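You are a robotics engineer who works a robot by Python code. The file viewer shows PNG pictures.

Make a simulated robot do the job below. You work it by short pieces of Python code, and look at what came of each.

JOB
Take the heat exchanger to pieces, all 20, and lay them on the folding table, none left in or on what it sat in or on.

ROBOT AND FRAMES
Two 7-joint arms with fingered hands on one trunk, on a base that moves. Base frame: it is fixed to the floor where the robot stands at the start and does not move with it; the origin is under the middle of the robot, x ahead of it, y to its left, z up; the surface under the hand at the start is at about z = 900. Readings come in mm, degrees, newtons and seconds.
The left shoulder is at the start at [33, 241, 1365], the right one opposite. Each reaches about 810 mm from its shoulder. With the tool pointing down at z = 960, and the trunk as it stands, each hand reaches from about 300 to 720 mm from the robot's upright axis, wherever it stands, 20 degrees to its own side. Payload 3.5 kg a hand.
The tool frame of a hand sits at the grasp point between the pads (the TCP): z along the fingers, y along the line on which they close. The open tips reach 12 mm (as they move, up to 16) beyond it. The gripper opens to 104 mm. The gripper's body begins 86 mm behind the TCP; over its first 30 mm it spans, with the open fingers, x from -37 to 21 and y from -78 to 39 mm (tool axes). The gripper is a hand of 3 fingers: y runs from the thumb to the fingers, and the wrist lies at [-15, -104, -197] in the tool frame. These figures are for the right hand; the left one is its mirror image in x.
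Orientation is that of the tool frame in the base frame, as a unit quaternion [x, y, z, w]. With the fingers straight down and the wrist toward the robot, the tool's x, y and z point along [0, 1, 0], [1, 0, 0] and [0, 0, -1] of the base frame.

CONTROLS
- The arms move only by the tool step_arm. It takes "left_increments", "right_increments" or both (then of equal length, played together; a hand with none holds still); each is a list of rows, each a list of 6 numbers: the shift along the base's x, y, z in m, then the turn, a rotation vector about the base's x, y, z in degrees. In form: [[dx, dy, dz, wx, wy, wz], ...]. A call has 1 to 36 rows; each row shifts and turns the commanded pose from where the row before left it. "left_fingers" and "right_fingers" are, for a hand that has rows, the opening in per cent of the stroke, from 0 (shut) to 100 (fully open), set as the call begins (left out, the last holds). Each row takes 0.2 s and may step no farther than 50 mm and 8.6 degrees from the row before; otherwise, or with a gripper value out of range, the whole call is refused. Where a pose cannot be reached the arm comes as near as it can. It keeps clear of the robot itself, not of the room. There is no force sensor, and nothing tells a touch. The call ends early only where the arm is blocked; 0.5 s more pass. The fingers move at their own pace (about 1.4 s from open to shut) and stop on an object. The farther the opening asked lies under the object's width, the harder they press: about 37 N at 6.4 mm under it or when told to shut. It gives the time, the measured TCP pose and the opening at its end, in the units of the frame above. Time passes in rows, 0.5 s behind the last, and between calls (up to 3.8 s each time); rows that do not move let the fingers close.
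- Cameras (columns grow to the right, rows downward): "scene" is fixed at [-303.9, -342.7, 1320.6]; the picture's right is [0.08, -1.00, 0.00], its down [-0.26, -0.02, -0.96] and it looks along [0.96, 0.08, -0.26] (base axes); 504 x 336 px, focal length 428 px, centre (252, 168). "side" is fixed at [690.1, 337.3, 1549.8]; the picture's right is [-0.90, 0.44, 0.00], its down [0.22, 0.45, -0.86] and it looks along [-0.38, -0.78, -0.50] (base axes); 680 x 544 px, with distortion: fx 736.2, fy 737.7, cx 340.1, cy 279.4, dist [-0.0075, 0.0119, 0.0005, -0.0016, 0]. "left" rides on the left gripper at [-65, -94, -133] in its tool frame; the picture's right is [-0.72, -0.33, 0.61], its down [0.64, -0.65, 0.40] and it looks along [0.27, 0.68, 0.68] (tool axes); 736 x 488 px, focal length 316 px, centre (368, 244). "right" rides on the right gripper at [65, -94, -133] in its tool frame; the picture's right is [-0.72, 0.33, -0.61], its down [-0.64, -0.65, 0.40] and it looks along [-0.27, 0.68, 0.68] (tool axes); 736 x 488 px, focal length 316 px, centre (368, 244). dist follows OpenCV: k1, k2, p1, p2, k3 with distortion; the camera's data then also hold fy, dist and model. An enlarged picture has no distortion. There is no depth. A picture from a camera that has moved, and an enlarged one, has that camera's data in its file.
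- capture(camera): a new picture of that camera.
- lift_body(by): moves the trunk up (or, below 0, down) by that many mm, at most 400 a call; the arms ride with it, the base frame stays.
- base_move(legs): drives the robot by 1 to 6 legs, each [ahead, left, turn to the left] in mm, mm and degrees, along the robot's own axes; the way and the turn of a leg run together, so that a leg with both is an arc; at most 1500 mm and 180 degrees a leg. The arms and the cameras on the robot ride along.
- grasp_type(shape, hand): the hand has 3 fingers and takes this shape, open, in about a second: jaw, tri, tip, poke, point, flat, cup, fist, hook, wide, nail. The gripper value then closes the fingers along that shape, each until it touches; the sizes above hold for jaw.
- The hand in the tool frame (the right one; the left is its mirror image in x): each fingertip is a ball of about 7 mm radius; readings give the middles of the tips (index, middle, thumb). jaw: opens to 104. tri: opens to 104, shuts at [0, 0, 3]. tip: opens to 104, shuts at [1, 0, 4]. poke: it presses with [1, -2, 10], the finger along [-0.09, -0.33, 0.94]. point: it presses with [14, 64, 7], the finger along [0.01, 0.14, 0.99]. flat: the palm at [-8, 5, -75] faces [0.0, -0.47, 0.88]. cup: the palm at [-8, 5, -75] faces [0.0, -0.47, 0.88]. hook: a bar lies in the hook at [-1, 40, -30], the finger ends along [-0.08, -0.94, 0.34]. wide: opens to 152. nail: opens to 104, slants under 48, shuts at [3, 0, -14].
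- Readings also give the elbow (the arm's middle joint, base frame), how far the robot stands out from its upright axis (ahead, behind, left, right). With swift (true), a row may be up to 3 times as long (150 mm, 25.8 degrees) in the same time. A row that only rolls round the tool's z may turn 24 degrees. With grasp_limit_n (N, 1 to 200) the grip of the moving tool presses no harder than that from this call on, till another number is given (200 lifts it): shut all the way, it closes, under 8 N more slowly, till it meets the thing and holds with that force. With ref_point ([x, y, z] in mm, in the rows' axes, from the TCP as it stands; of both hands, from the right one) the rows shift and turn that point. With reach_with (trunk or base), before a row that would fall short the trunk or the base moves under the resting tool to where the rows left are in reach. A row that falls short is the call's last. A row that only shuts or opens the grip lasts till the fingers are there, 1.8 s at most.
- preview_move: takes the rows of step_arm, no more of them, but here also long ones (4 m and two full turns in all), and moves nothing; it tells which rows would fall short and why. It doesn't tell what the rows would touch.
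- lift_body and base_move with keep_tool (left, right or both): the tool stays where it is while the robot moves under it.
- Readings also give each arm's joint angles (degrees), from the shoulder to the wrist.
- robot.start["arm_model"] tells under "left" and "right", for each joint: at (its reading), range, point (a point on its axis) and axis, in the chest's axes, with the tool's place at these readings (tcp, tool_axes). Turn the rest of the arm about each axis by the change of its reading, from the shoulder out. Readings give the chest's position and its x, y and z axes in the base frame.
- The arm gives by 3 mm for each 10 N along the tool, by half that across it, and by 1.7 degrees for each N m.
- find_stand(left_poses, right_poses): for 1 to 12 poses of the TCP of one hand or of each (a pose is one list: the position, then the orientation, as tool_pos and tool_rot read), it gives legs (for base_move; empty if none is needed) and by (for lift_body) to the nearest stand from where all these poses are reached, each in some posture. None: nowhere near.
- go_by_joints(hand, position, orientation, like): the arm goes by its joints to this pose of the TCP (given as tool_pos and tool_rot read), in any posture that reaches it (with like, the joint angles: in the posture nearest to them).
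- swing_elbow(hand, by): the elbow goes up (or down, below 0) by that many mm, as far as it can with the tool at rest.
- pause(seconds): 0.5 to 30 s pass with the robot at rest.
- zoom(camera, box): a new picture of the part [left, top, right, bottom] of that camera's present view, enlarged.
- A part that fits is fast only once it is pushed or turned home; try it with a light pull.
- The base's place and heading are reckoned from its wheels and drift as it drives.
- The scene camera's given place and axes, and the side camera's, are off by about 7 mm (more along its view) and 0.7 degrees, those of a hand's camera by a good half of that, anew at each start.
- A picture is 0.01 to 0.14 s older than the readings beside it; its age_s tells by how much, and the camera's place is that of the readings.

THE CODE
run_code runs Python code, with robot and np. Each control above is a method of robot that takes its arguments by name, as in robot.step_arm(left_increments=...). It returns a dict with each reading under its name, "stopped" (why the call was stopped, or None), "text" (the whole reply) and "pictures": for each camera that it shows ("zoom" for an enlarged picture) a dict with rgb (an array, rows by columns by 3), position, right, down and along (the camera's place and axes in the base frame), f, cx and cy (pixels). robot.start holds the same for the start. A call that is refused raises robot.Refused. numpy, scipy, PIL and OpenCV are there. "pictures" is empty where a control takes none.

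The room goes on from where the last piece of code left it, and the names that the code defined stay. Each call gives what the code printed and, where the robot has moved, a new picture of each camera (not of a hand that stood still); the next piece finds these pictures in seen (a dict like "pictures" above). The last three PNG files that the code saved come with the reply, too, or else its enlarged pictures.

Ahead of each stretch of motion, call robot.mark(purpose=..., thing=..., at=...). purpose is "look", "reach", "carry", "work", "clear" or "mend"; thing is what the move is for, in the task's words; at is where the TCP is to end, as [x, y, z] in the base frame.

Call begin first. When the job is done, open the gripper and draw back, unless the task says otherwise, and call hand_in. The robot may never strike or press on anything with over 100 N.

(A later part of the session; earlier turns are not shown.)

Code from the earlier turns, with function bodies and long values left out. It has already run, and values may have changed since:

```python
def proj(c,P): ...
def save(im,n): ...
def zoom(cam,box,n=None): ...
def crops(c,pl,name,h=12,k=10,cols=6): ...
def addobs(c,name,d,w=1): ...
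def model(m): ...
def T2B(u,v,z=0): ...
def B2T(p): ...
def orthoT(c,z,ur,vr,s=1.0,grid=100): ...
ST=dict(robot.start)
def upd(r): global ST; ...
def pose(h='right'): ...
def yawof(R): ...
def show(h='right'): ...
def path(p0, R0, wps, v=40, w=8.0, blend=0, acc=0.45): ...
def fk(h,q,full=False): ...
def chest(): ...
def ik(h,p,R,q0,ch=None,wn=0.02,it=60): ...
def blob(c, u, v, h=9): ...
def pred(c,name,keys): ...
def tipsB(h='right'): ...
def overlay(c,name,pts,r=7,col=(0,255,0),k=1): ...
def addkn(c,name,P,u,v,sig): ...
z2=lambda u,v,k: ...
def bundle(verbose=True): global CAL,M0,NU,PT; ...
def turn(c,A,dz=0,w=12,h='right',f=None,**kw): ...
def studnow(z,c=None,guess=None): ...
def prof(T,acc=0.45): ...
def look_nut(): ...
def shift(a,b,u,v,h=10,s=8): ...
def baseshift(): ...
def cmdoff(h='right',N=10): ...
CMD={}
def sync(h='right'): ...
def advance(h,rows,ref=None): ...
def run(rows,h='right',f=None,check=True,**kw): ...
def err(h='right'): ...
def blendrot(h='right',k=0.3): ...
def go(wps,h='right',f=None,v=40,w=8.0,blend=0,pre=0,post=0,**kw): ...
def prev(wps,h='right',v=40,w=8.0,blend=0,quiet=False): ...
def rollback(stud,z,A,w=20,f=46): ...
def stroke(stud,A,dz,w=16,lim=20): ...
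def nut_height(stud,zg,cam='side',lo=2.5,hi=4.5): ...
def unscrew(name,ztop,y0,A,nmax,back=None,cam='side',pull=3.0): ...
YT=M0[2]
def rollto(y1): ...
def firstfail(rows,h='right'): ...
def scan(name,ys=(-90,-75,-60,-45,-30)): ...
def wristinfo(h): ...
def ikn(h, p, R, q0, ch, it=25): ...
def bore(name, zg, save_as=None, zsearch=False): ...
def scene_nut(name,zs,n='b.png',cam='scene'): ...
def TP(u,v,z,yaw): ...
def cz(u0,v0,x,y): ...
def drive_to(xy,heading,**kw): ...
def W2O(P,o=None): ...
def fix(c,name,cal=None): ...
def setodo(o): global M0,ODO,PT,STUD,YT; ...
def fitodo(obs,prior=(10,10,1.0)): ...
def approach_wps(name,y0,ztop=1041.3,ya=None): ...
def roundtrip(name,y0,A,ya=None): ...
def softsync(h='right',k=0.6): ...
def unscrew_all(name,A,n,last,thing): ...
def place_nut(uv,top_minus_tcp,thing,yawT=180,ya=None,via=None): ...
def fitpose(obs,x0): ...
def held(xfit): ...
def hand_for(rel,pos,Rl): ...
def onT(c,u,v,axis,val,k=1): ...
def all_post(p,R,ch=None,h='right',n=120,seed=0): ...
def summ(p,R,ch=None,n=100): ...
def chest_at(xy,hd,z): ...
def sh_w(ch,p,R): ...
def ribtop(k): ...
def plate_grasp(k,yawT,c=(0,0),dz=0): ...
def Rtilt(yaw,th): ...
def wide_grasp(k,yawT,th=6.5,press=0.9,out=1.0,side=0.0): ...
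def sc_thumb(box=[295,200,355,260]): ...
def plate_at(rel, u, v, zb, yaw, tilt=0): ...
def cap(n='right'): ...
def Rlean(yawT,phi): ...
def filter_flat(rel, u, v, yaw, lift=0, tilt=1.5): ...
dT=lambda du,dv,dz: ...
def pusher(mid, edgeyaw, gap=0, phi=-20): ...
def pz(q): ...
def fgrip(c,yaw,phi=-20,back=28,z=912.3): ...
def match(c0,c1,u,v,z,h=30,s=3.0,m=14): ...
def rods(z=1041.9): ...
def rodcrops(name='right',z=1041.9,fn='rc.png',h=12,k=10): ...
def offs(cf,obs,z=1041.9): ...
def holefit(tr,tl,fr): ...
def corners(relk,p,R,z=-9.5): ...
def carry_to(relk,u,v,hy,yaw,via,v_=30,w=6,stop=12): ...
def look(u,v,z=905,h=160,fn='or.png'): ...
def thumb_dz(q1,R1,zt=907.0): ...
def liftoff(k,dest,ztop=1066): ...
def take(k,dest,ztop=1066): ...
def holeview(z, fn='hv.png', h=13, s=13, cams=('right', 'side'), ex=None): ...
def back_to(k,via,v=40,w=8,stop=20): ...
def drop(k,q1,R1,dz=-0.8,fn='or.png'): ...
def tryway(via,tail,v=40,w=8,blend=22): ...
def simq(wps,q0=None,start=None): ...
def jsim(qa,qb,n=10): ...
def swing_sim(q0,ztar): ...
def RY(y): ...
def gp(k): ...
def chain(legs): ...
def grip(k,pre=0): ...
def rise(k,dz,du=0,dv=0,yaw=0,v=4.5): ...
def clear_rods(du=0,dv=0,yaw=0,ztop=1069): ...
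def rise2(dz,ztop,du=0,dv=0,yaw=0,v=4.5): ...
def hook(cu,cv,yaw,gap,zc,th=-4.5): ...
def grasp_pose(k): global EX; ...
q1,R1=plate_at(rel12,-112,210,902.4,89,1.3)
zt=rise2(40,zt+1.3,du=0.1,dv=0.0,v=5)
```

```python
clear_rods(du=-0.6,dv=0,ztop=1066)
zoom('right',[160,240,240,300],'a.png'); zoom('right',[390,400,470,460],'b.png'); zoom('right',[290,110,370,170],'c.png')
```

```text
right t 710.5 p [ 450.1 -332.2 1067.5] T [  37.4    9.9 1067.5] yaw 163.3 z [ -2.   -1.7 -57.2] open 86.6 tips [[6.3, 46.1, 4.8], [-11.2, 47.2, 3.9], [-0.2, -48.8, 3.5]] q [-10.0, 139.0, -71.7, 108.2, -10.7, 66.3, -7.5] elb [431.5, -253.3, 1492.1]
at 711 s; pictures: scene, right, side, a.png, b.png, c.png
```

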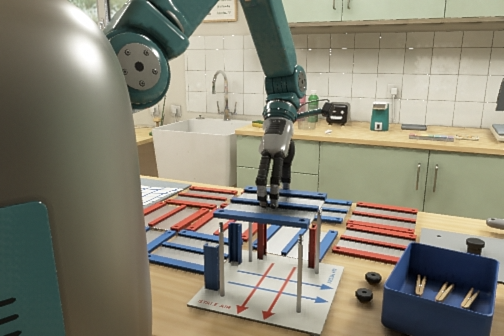

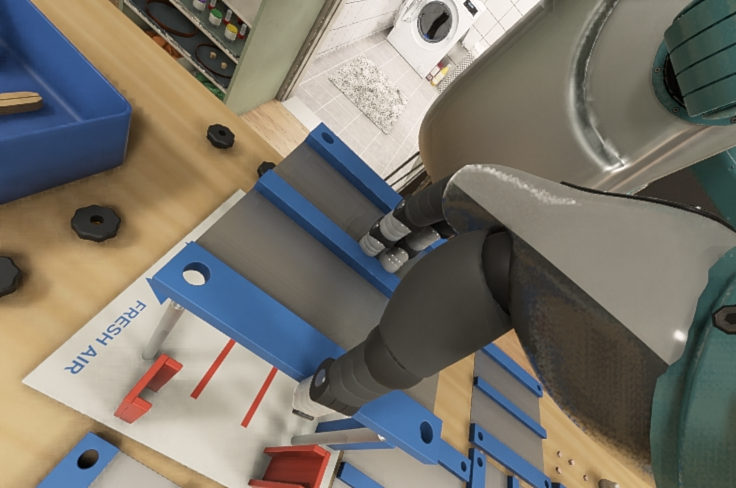

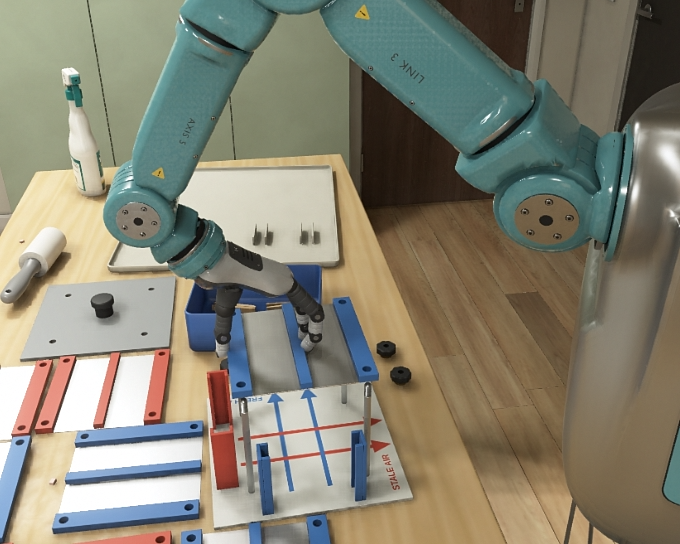

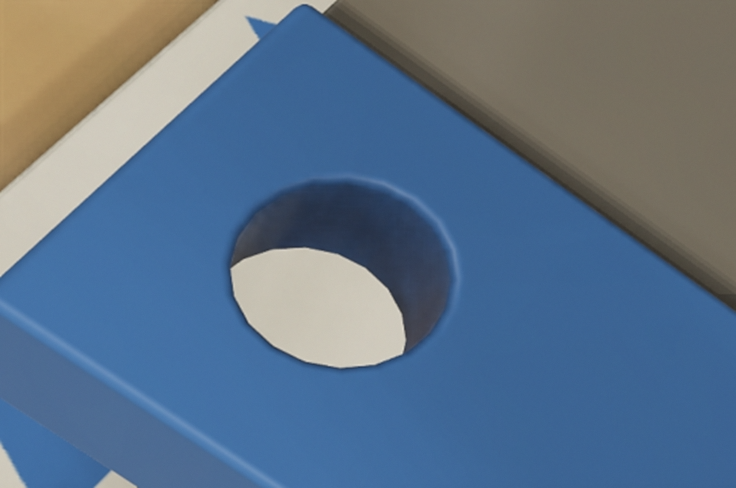

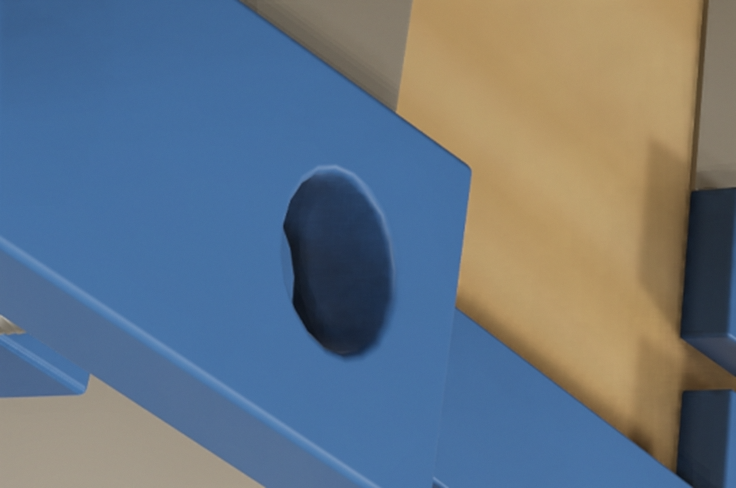

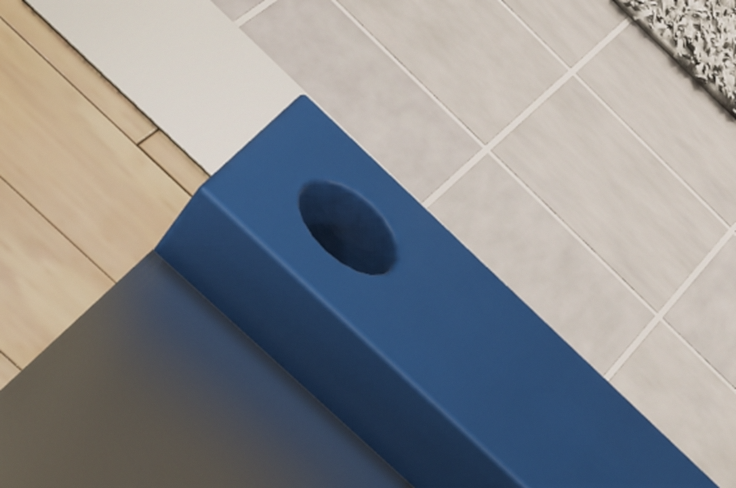

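```python
rel12=holefit((197.2,273.4),(426.3,432.2),(327.5,138.0))
p,R=pose(); print(rel12[0],[c.round(1) for c in corners(rel12,p,R)])
q1,R1=plate_at(rel12,-110,210,901.6,89.5,0.6)
print(B2T(q1),yawof(R1)-YT,R1.as_matrix()[:,2]*57.3,[c.round(1) for c in corners(rel12,q1,R1)],thumb_dz(q1,R1))
cs=fix(cap('side'),'side'); cr=fix(cap('right'),'right')
for P in ((-190,130,905),(-190,290,905),(-190,130,1060),(-190,290,1060),(-160,60,1060)): print(P,proj(cs,T2B(*P)))
print(B2T(np.r_[33.1,1.8,0]), {k:v for k,v in ST.items() if 'stand' in k or 'chest' in k or 'out' in k})
a=q1+dT(22,-32,0); a[2]=1064
b=q1+dT(0,1,0); b[2]=1015
W=[(a,R1),(b,None),(q1+[0,0,15],None)]
chain([('carry',W)]); prev(W); print(simq(W).round(0))
save(orthoT(cr,909.9,(-220,120),(60,420),2.2,50),'or.png')
```

```text
[ 3.8 35.2  3.9] [array([  82.2,  -73.9, 1057.2]), array([  82. ,   86.1, 1053.9]), array([ -78. ,   85.8, 1053.2]), array([ -77.7,  -74.2, 1056.5])]
[-74.7 213.3 914.2] 179.04703886795537 [ -1.4  -0.6 -57.3] [array([-30.6, 129.3, 902.4]), array([-29.2, 289.3, 902.4]), array([-189.2,  290.7,  900.8]), array([-190.6,  130.7,  900.8])] -2.7127096987744608
(-190, 130, 905) [476.8 492.4]
(-190, 290, 905) [533.6 611.8]
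(-190, 130, 1060) [490.  387.4]
(-190, 290, 1060) [556.3 499. ]
(-160, 60, 1060) [442.7 352.9]
[-456.7  213.2    0. ] {'stands out': [606.0, 240.0, 300.0, 677.0], 'chest position': [53.3, 20.5, 1291.3], 'chest axes': [[0.7148, 0.6959, -0.0697], [-0.6976, 0.7165, 0.0001], [0.05, 0.0486, 0.9976]], 'right hand out of reach, approached as far as the arm can': 'row 5 (row 5: joint 4 at its end (1 is at the shoulder); short by 21.0 mm and 8.0 degrees)', "right joints allow a turn about the tool's z of": [160.0, -100.0]}
carry end [-34. 110. -13. 125. -50.  42.  63.] err 0.0 min elbow 1348.0 q5 max 50.0 q2 max 141.0
10 every row is in reach
[[  -9.  139.  -71.  110.  -12.   65.   -5.    0.   -7.   78. 1494.   32.   16. 1066.]
 [  -7.  140.  -69.  113.  -13.   64.   -1.    0.  -11.   77. 1498.   24.   32. 1066.]
 [  -6.  141.  -66.  116.  -14.   63.    3.    0.  -16.   74. 1502.   15.   49. 1066.]
 [  -4.  141.  -64.  119.  -16.   62.    8.    0.  -19.   70. 1504.    7.   66. 1065.]
 [  -2.  141.  -61.  122.  -17.   61.   13.    0.  -22.   65. 1505.   -2.   83. 1065.]
 [  -0.  140.  -58.  124.  -19.   60.   18.    0.  -23.   59. 1504.  -11.  101. 1065.]
 [   1.  139.  -55.  126.  -20.   59.   24.    0.  -23.   53. 1501.  -20.  118. 1065.]
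 [   3.  138.  -51.  128.  -22.   58.   29.    0.  -21.   48. 1498.  -29.  135. 1065.]
 [   3.  136.  -48.  130.  -23.   57.   35.    0.  -18.   44. 1493.  -38.  152. 1064.]
 [   3.  134.  -44.  131.  -25.   56.   40.    0.  -12.   43. 1486.  -47.  169. 1063.]
 [   2.  132.  -40.  132.  -26.   54.   45.    0.   -3.   44. 1476.  -55.  183. 1057.]
 [  -1.  129.  -37.  133.  -29.   52.   49.    0.    9.   48. 1463.  -62.  195. 1044.]
 [  -5.  126.  -33.  133.  -32.   49.   53.    0.   22.   54. 1447.  -68.  205. 1029.]
 [ -10.  123.  -29.  132.  -35.   47.   56.    0.   34.   60. 1431.  -73.  211. 1012.]
 [ -15.  120.  -26.  131.  -38.   45.   58.    0.   44.   64. 1414.  -75.  214.  994.]
 [ -20.  117.  -24.  130.  -41.   43.   59.    0.   52.   66. 1395.  -75.  214.  975.]
 [ -25.  114.  -20.  128.  -45.   42.   61.    0.   59.   67. 1376.  -75.  214.  955.]
 [ -31.  111.  -16.  126.  -48.   42.   62.    0.   64.   67. 1358.  -75.  213.  938.]
 [ -34.  110.  -13.  125.  -50.   42.   63.    0.   66.   65. 1348.  -75.  213.  929.]]
at 711 s; pictures: scene, side, or.png
```

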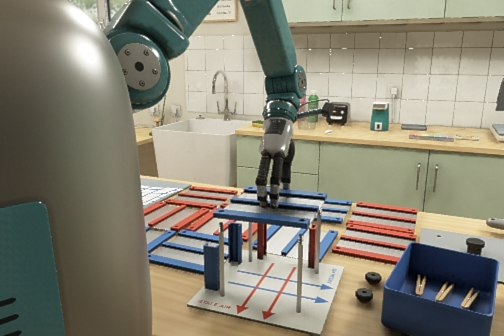

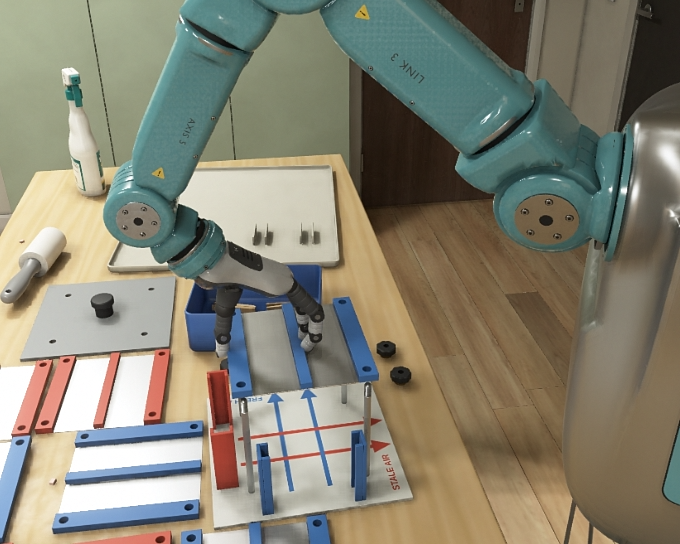

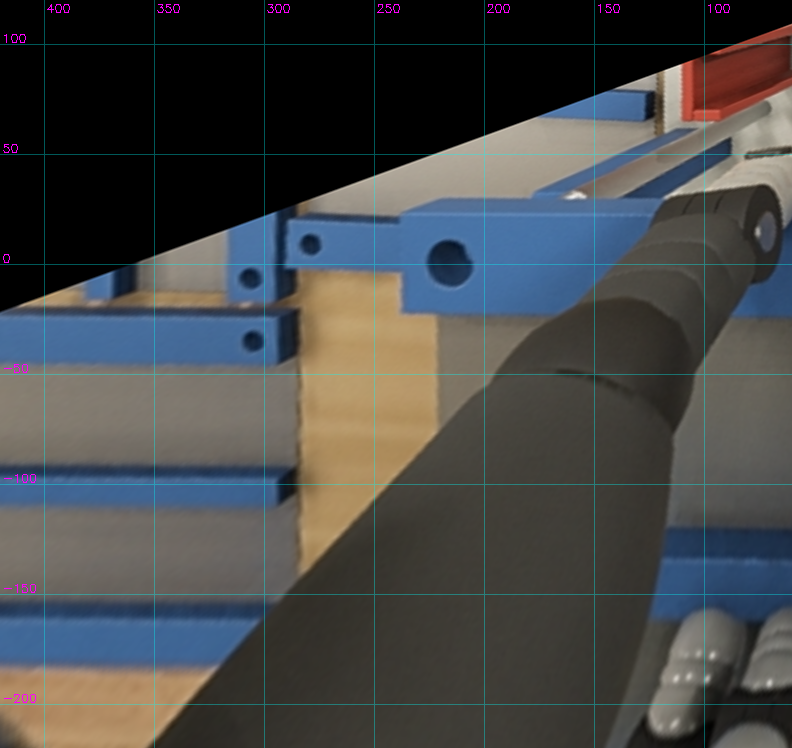

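```python
q1,R1=plate_at(rel12,-110,208.8,901.6,89.7,0.6)
a=q1+dT(20,-26,0); a[2]=1064
b=q1+dT(0,2,0); b[2]=1018
robot.mark(purpose='carry',thing='plate 12',at=[float(x) for x in q1])
go([(a,R1),(b,None),(q1+dT(0,0.5,30),None),(q1+[0,0,14],None,8)],v=14,w=3,blend=20)
show(); look(-110,208,z=909.9)
```

```text
right t 716.3 p [ 400.6 -107.6  929.6] T [-73.3 211.5 929.6] yaw 162.4 z [ -1.3  -0.2 -57.3] open 86.9 tips [[6.3, 46.1, 4.8], [-11.2, 47.2, 3.9], [-0.2, -48.8, 3.5]] q [-37.6, 119.1, -15.8, 124.9, -34.9, 34.9, 49.8] elb [500.7, -248.5, 1374.8]
at 716 s; pictures: scene, right, side, or.png
```

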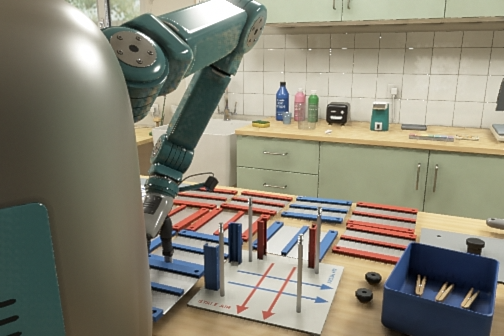

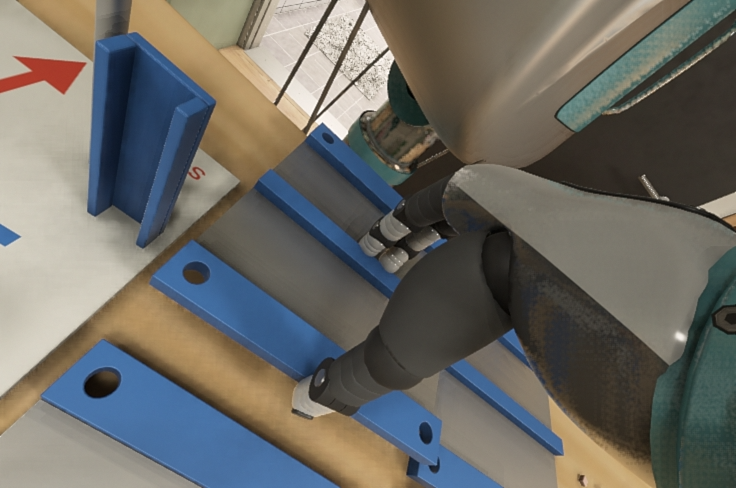

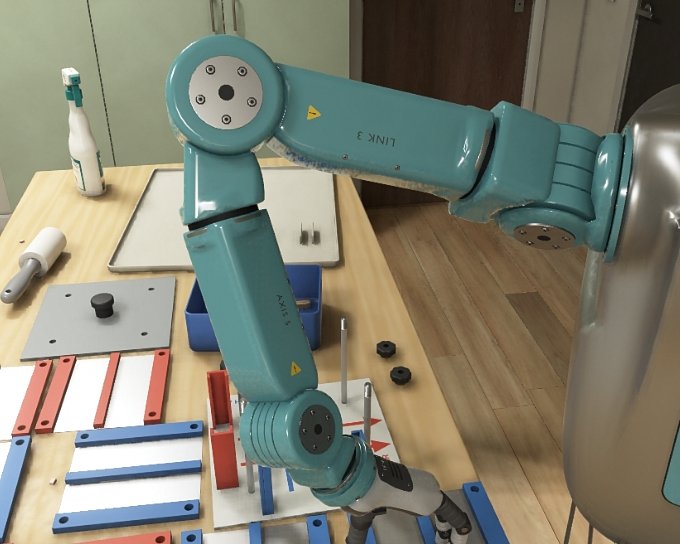

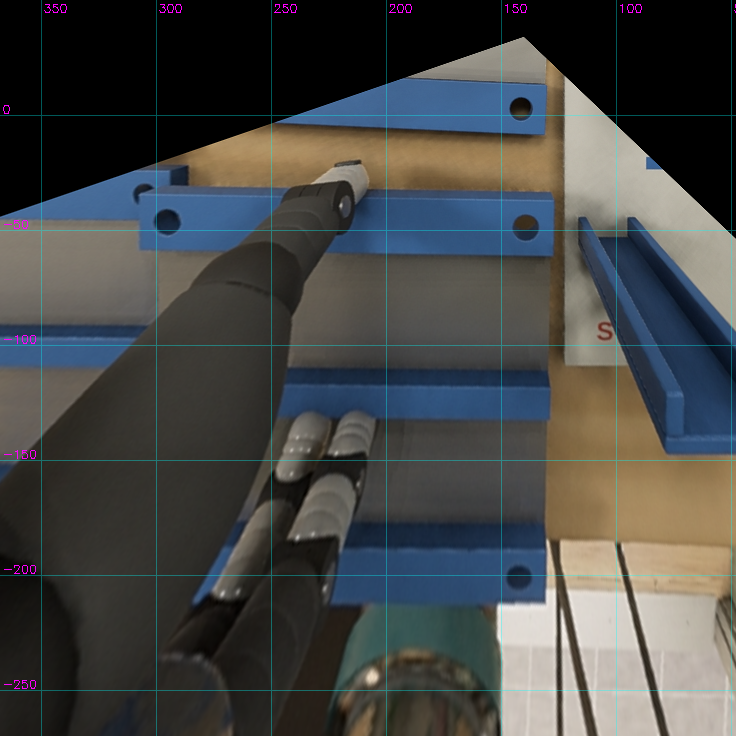

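```python
rel12=holefit((196.3,273.0),(425.8,432.5),(327.5,137.8))
p,R=pose(); print([c.round(1) for c in corners(rel12,p,R)]); print([c.round(1) for c in corners(rel12,q1,R1)], thumb_dz(q1,R1), B2T(p)-B2T(CMD['right'][0]))
zoom('right',[380,400,480,480],'a.png')
```

```text
[array([-30.3, 129.8, 916.6]), array([-27.6, 289.7, 918. ]), array([-187.6,  292.5,  916.3]), array([-190.3,  132.5,  914.9])]
[array([-31.1, 130.7, 901.8]), array([-29.7, 290.7, 901.9]), array([-189.7,  292. ,  900.3]), array([-191. ,  132. ,  900.1])] -2.7127096987744608 [ 1.4 -0.7  1.4]
at 716 s; pictures: a.png
```

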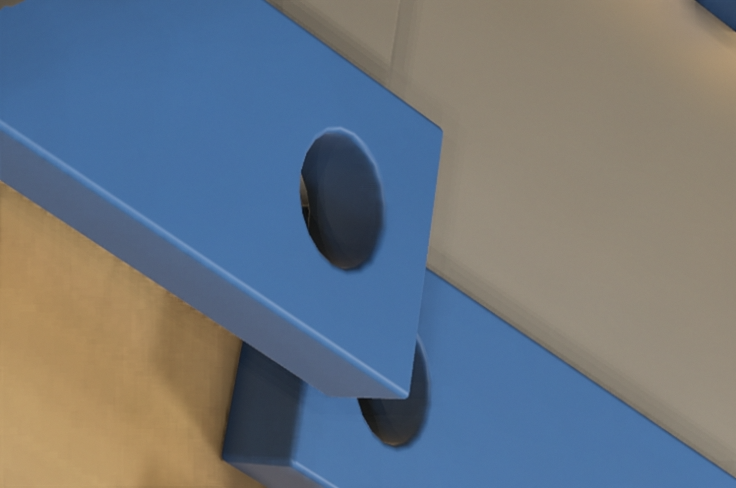

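```python
q1=q1+dT(0.5,-3.3,0)
go([(q1+[0,0,10],R1),(q1+[0,0,-1.8],None)],v=4.5,w=1.5)
show()
robot.mark(purpose='clear',thing='plate 12',at=[float(v) for v in q1+[0,0,60]])
go([(q1+[0,0,60],None)],f=92,pre=2,v=25)
show(); look(-110,208,z=909.9)
```

```text
right t 717.7 p [ 400.2 -110.3  913.8] T [-72.9 208.8 913.8] yaw 162.4 z [ -1.3  -0.2 -57.3] open 86.9 tips [[6.3, 46.1, 4.8], [-11.2, 47.2, 3.9], [-0.2, -48.8, 3.5]] q [-42.6, 117.6, -13.0, 123.1, -36.2, 33.7, 49.4] elb [507.0, -249.2, 1359.3]
right t 720.0 p [ 400.1 -109.4  975.7] T [-73.2 209.6 975.7] yaw 162.4 z [ -1.3  -0.2 -57.3] open 97.1 tips [[5.5, 53.7, 3.6], [-11.2, 54.8, 4.7], [0.4, -56.1, 2.4]] q [-22.6, 123.4, -25.5, 129.8, -31.0, 39.1, 48.5] elb [484.2, -259.2, 1415.2]
at 720 s; pictures: scene, right, side, or.png
```

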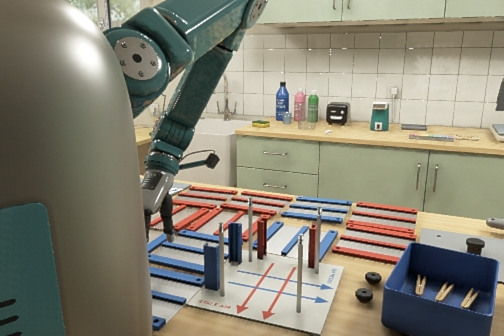

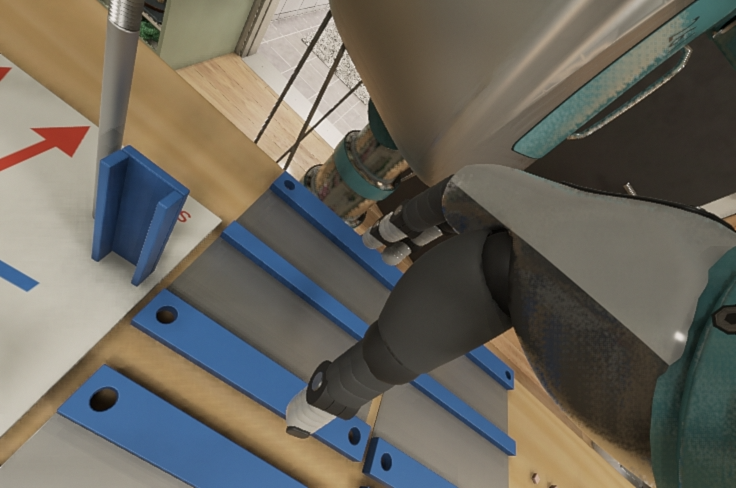

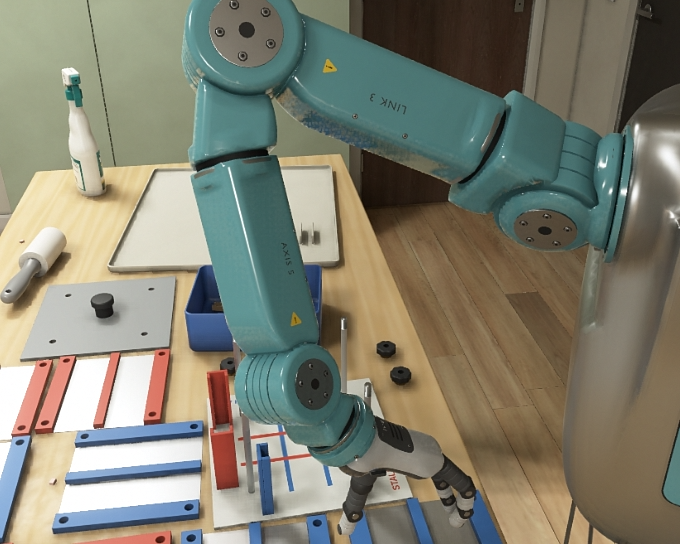

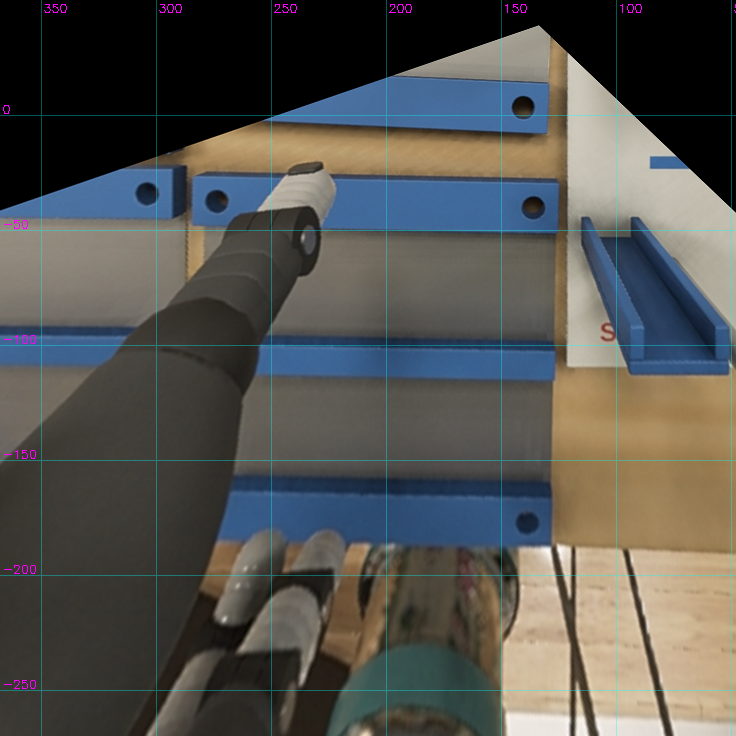

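```python
p0,R0=CMD['right']
tgt=T2B(-45,190,1105)
W=[(p0+[0,0,70],None),(tgt,None)]
chain([('up',W)])
robot.mark(purpose='clear',thing='heat exchanger',at=[float(v) for v in tgt])
go(W,f=100,v=35,blend=25); show(); show('left')
save(cap('left')['rgb'],'l.png')
zoom('scene',[130,170,290,290],'a.png'); zoom('scene',[270,170,440,310],'b.png')
```

```text
up end [ 16. 131. -39. 131. -28.  68.  54.] err 0.0 min elbow 1420.0 q5 max 32.0 q2 max 131.0
right t 721.7 p [ 422.4 -134.9 1105.5] T [ -44.7  191.4 1105.5] yaw 162.3 z [ -1.3  -0.1 -57.3] open 103.1 tips [[6.0, 57.8, 4.1], [-10.3, 58.7, 4.2], [-0.2, -58.9, 1.8]] q [12.0, 134.2, -39.0, 130.1, -24.1, 65.6, 48.6] elb [389.3, -304.6, 1488.5]
left t 721.7 p [ 432.8  353.8 1252.1] T [-172.   663.4 1252.1] yaw 44.4 z [  0.    0.1 -57.3] open 103.7 tips [[-5.5, 56.7, 2.6], [11.2, 58.9, 3.6], [0.3, -58.6, 2.0]] q [85.2, -7.8, -43.1, 79.0, 26.7, -115.5, 49.9] elb [150.3, 370.6, 1268.9]
at 722 s; pictures: scene, right, side, l.png, a.png, b.png
```

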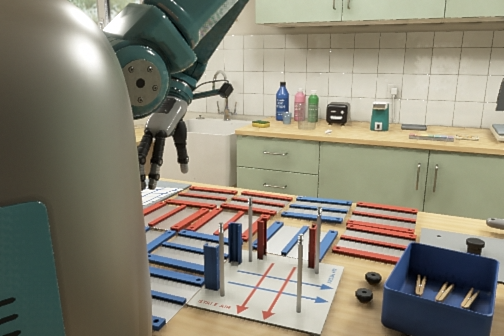

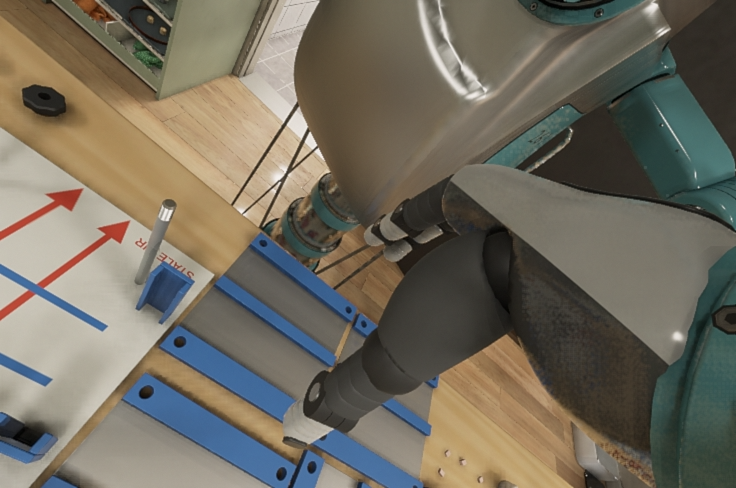

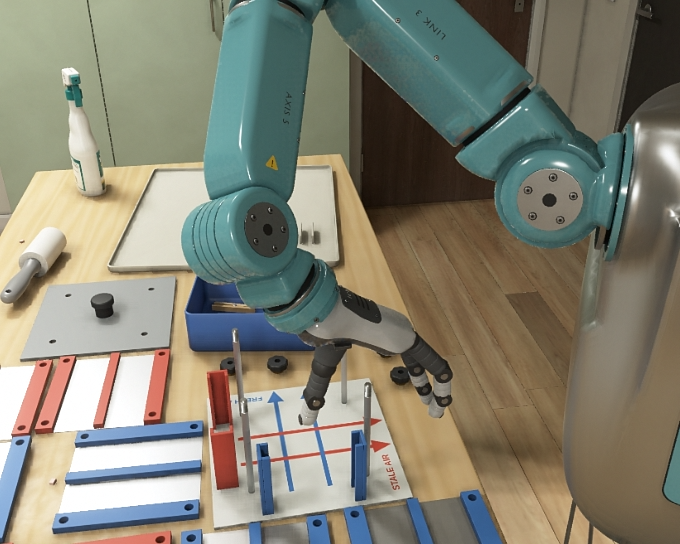

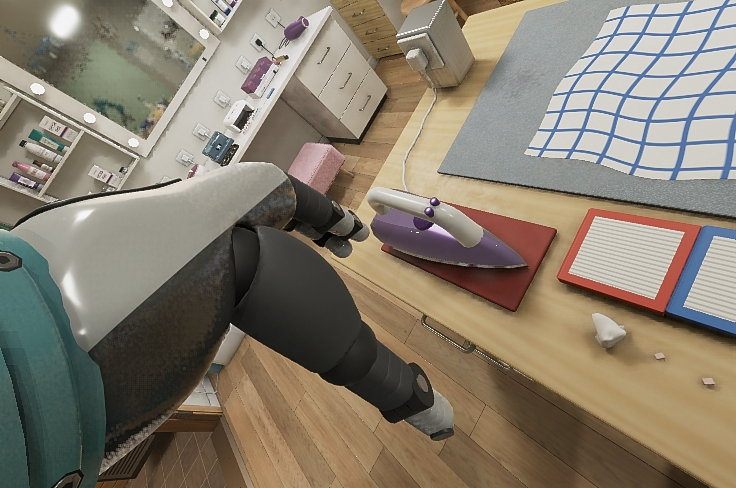

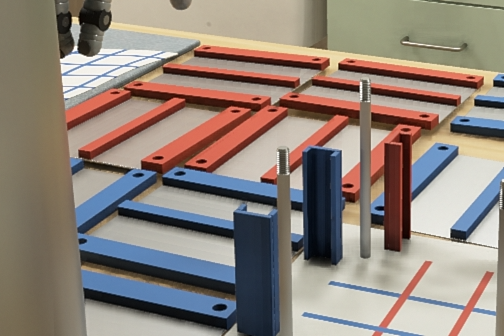

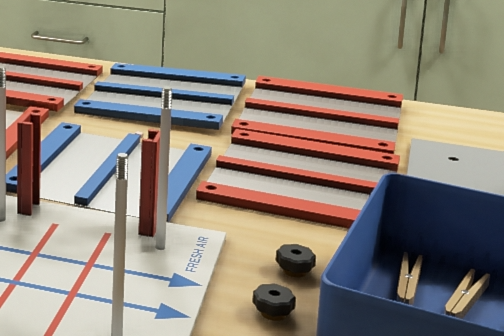

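```python
def Z(n,b): return robot.zoom(camera=n,box=b)['pictures']['zoom']['rgb']
A=[Z('scene',b) for b in ([140,180,230,240],[210,180,300,240],[275,185,365,245],[335,195,425,255])]
save(np.vstack([np.hstack(A[:2]),np.hstack(A[2:])]),'a.png')
Bq=[Z('side',b) for b in ([0,330,220,506],[150,390,340,543],[310,390,500,543],[170,300,430,508])]
save(np.vstack([np.hstack(Bq[:2]),np.hstack(Bq[2:])]),'b.png')
C=[Z('left',[540,170,736,350]),Z('right',[200,360,420,488])]
save(np.hstack(C),'c.png')
```

```text
at 722 s; pictures: a.png, b.png, c.png
```

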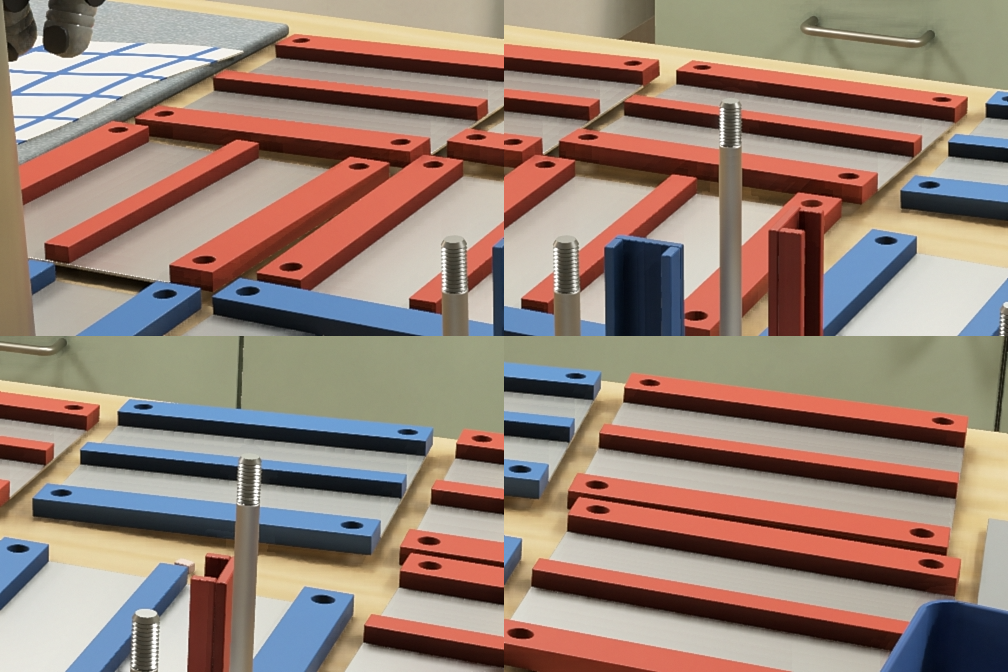

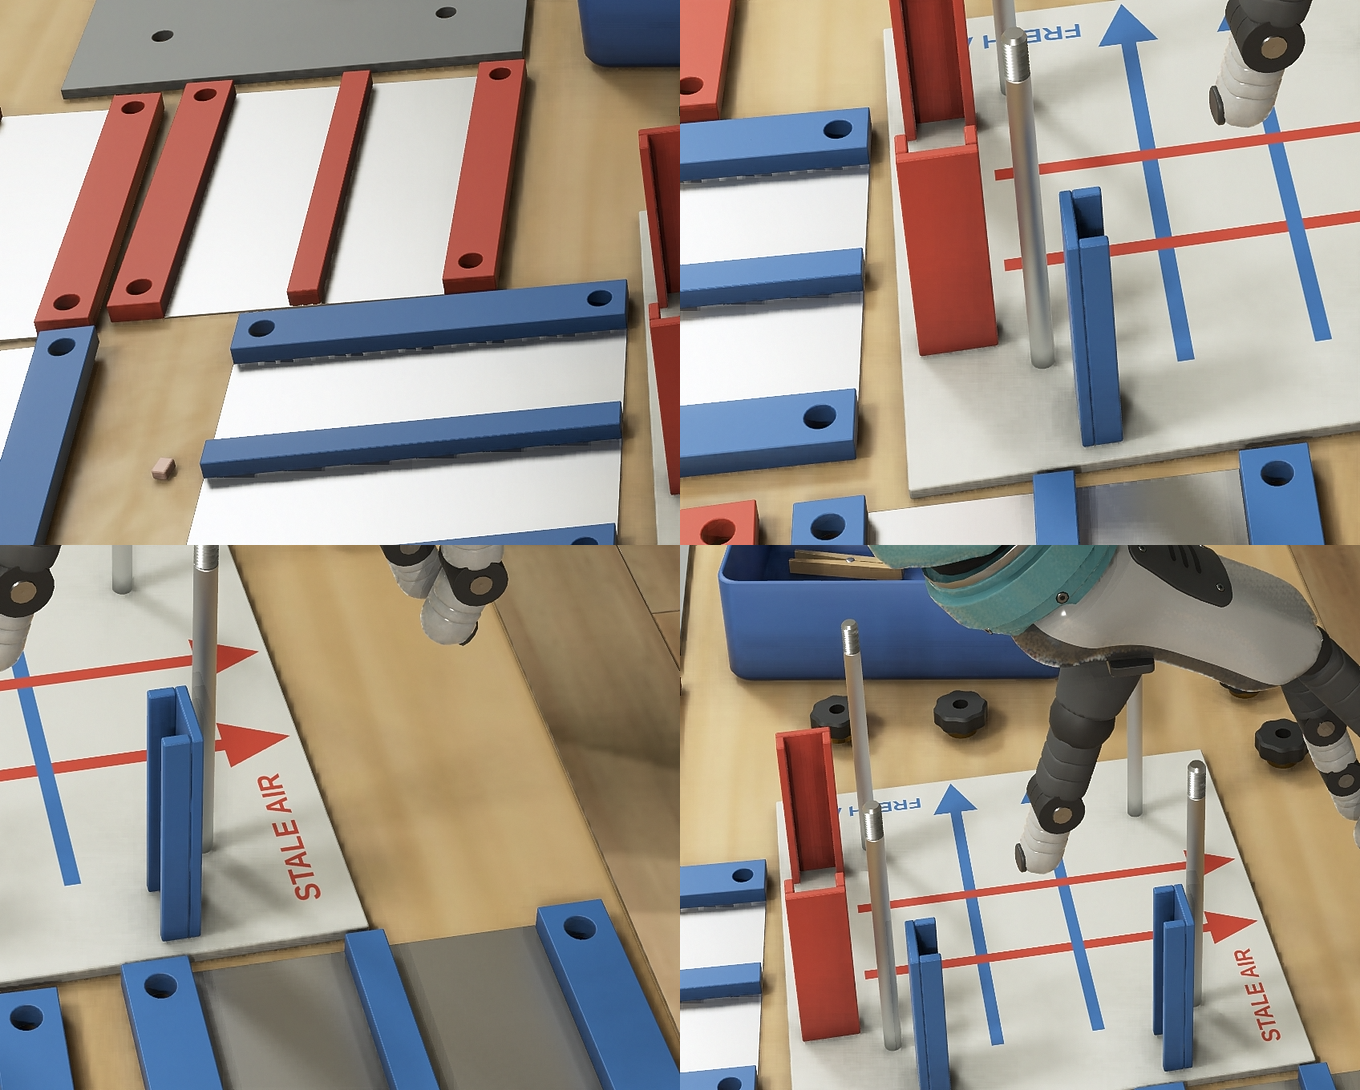

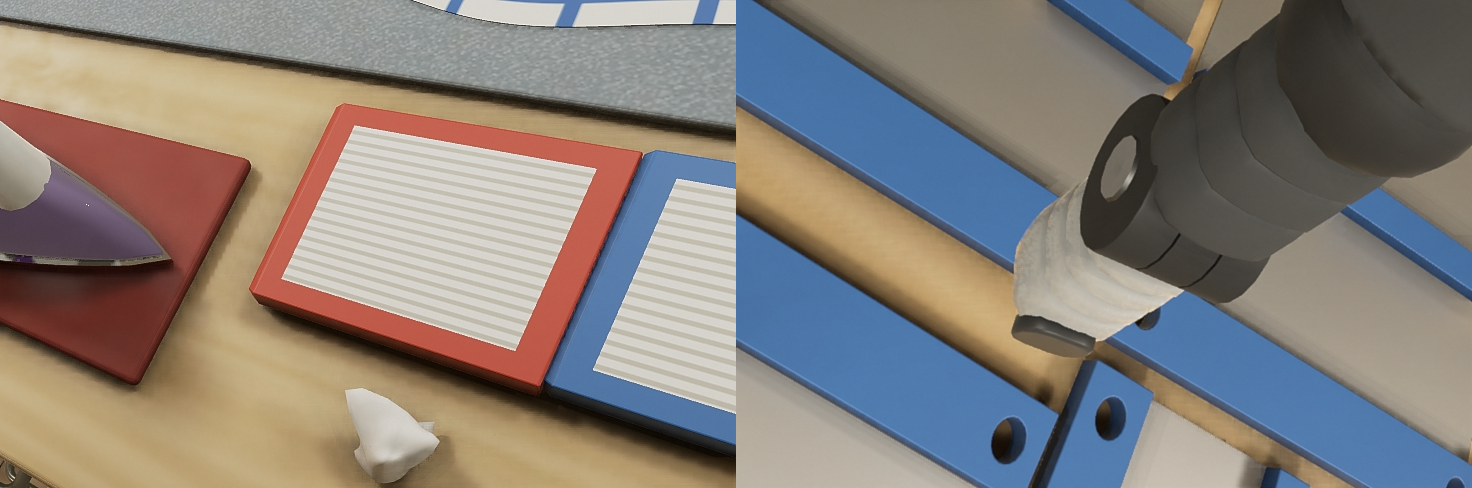

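Request:
hand_in()

```text
Handed in.
```

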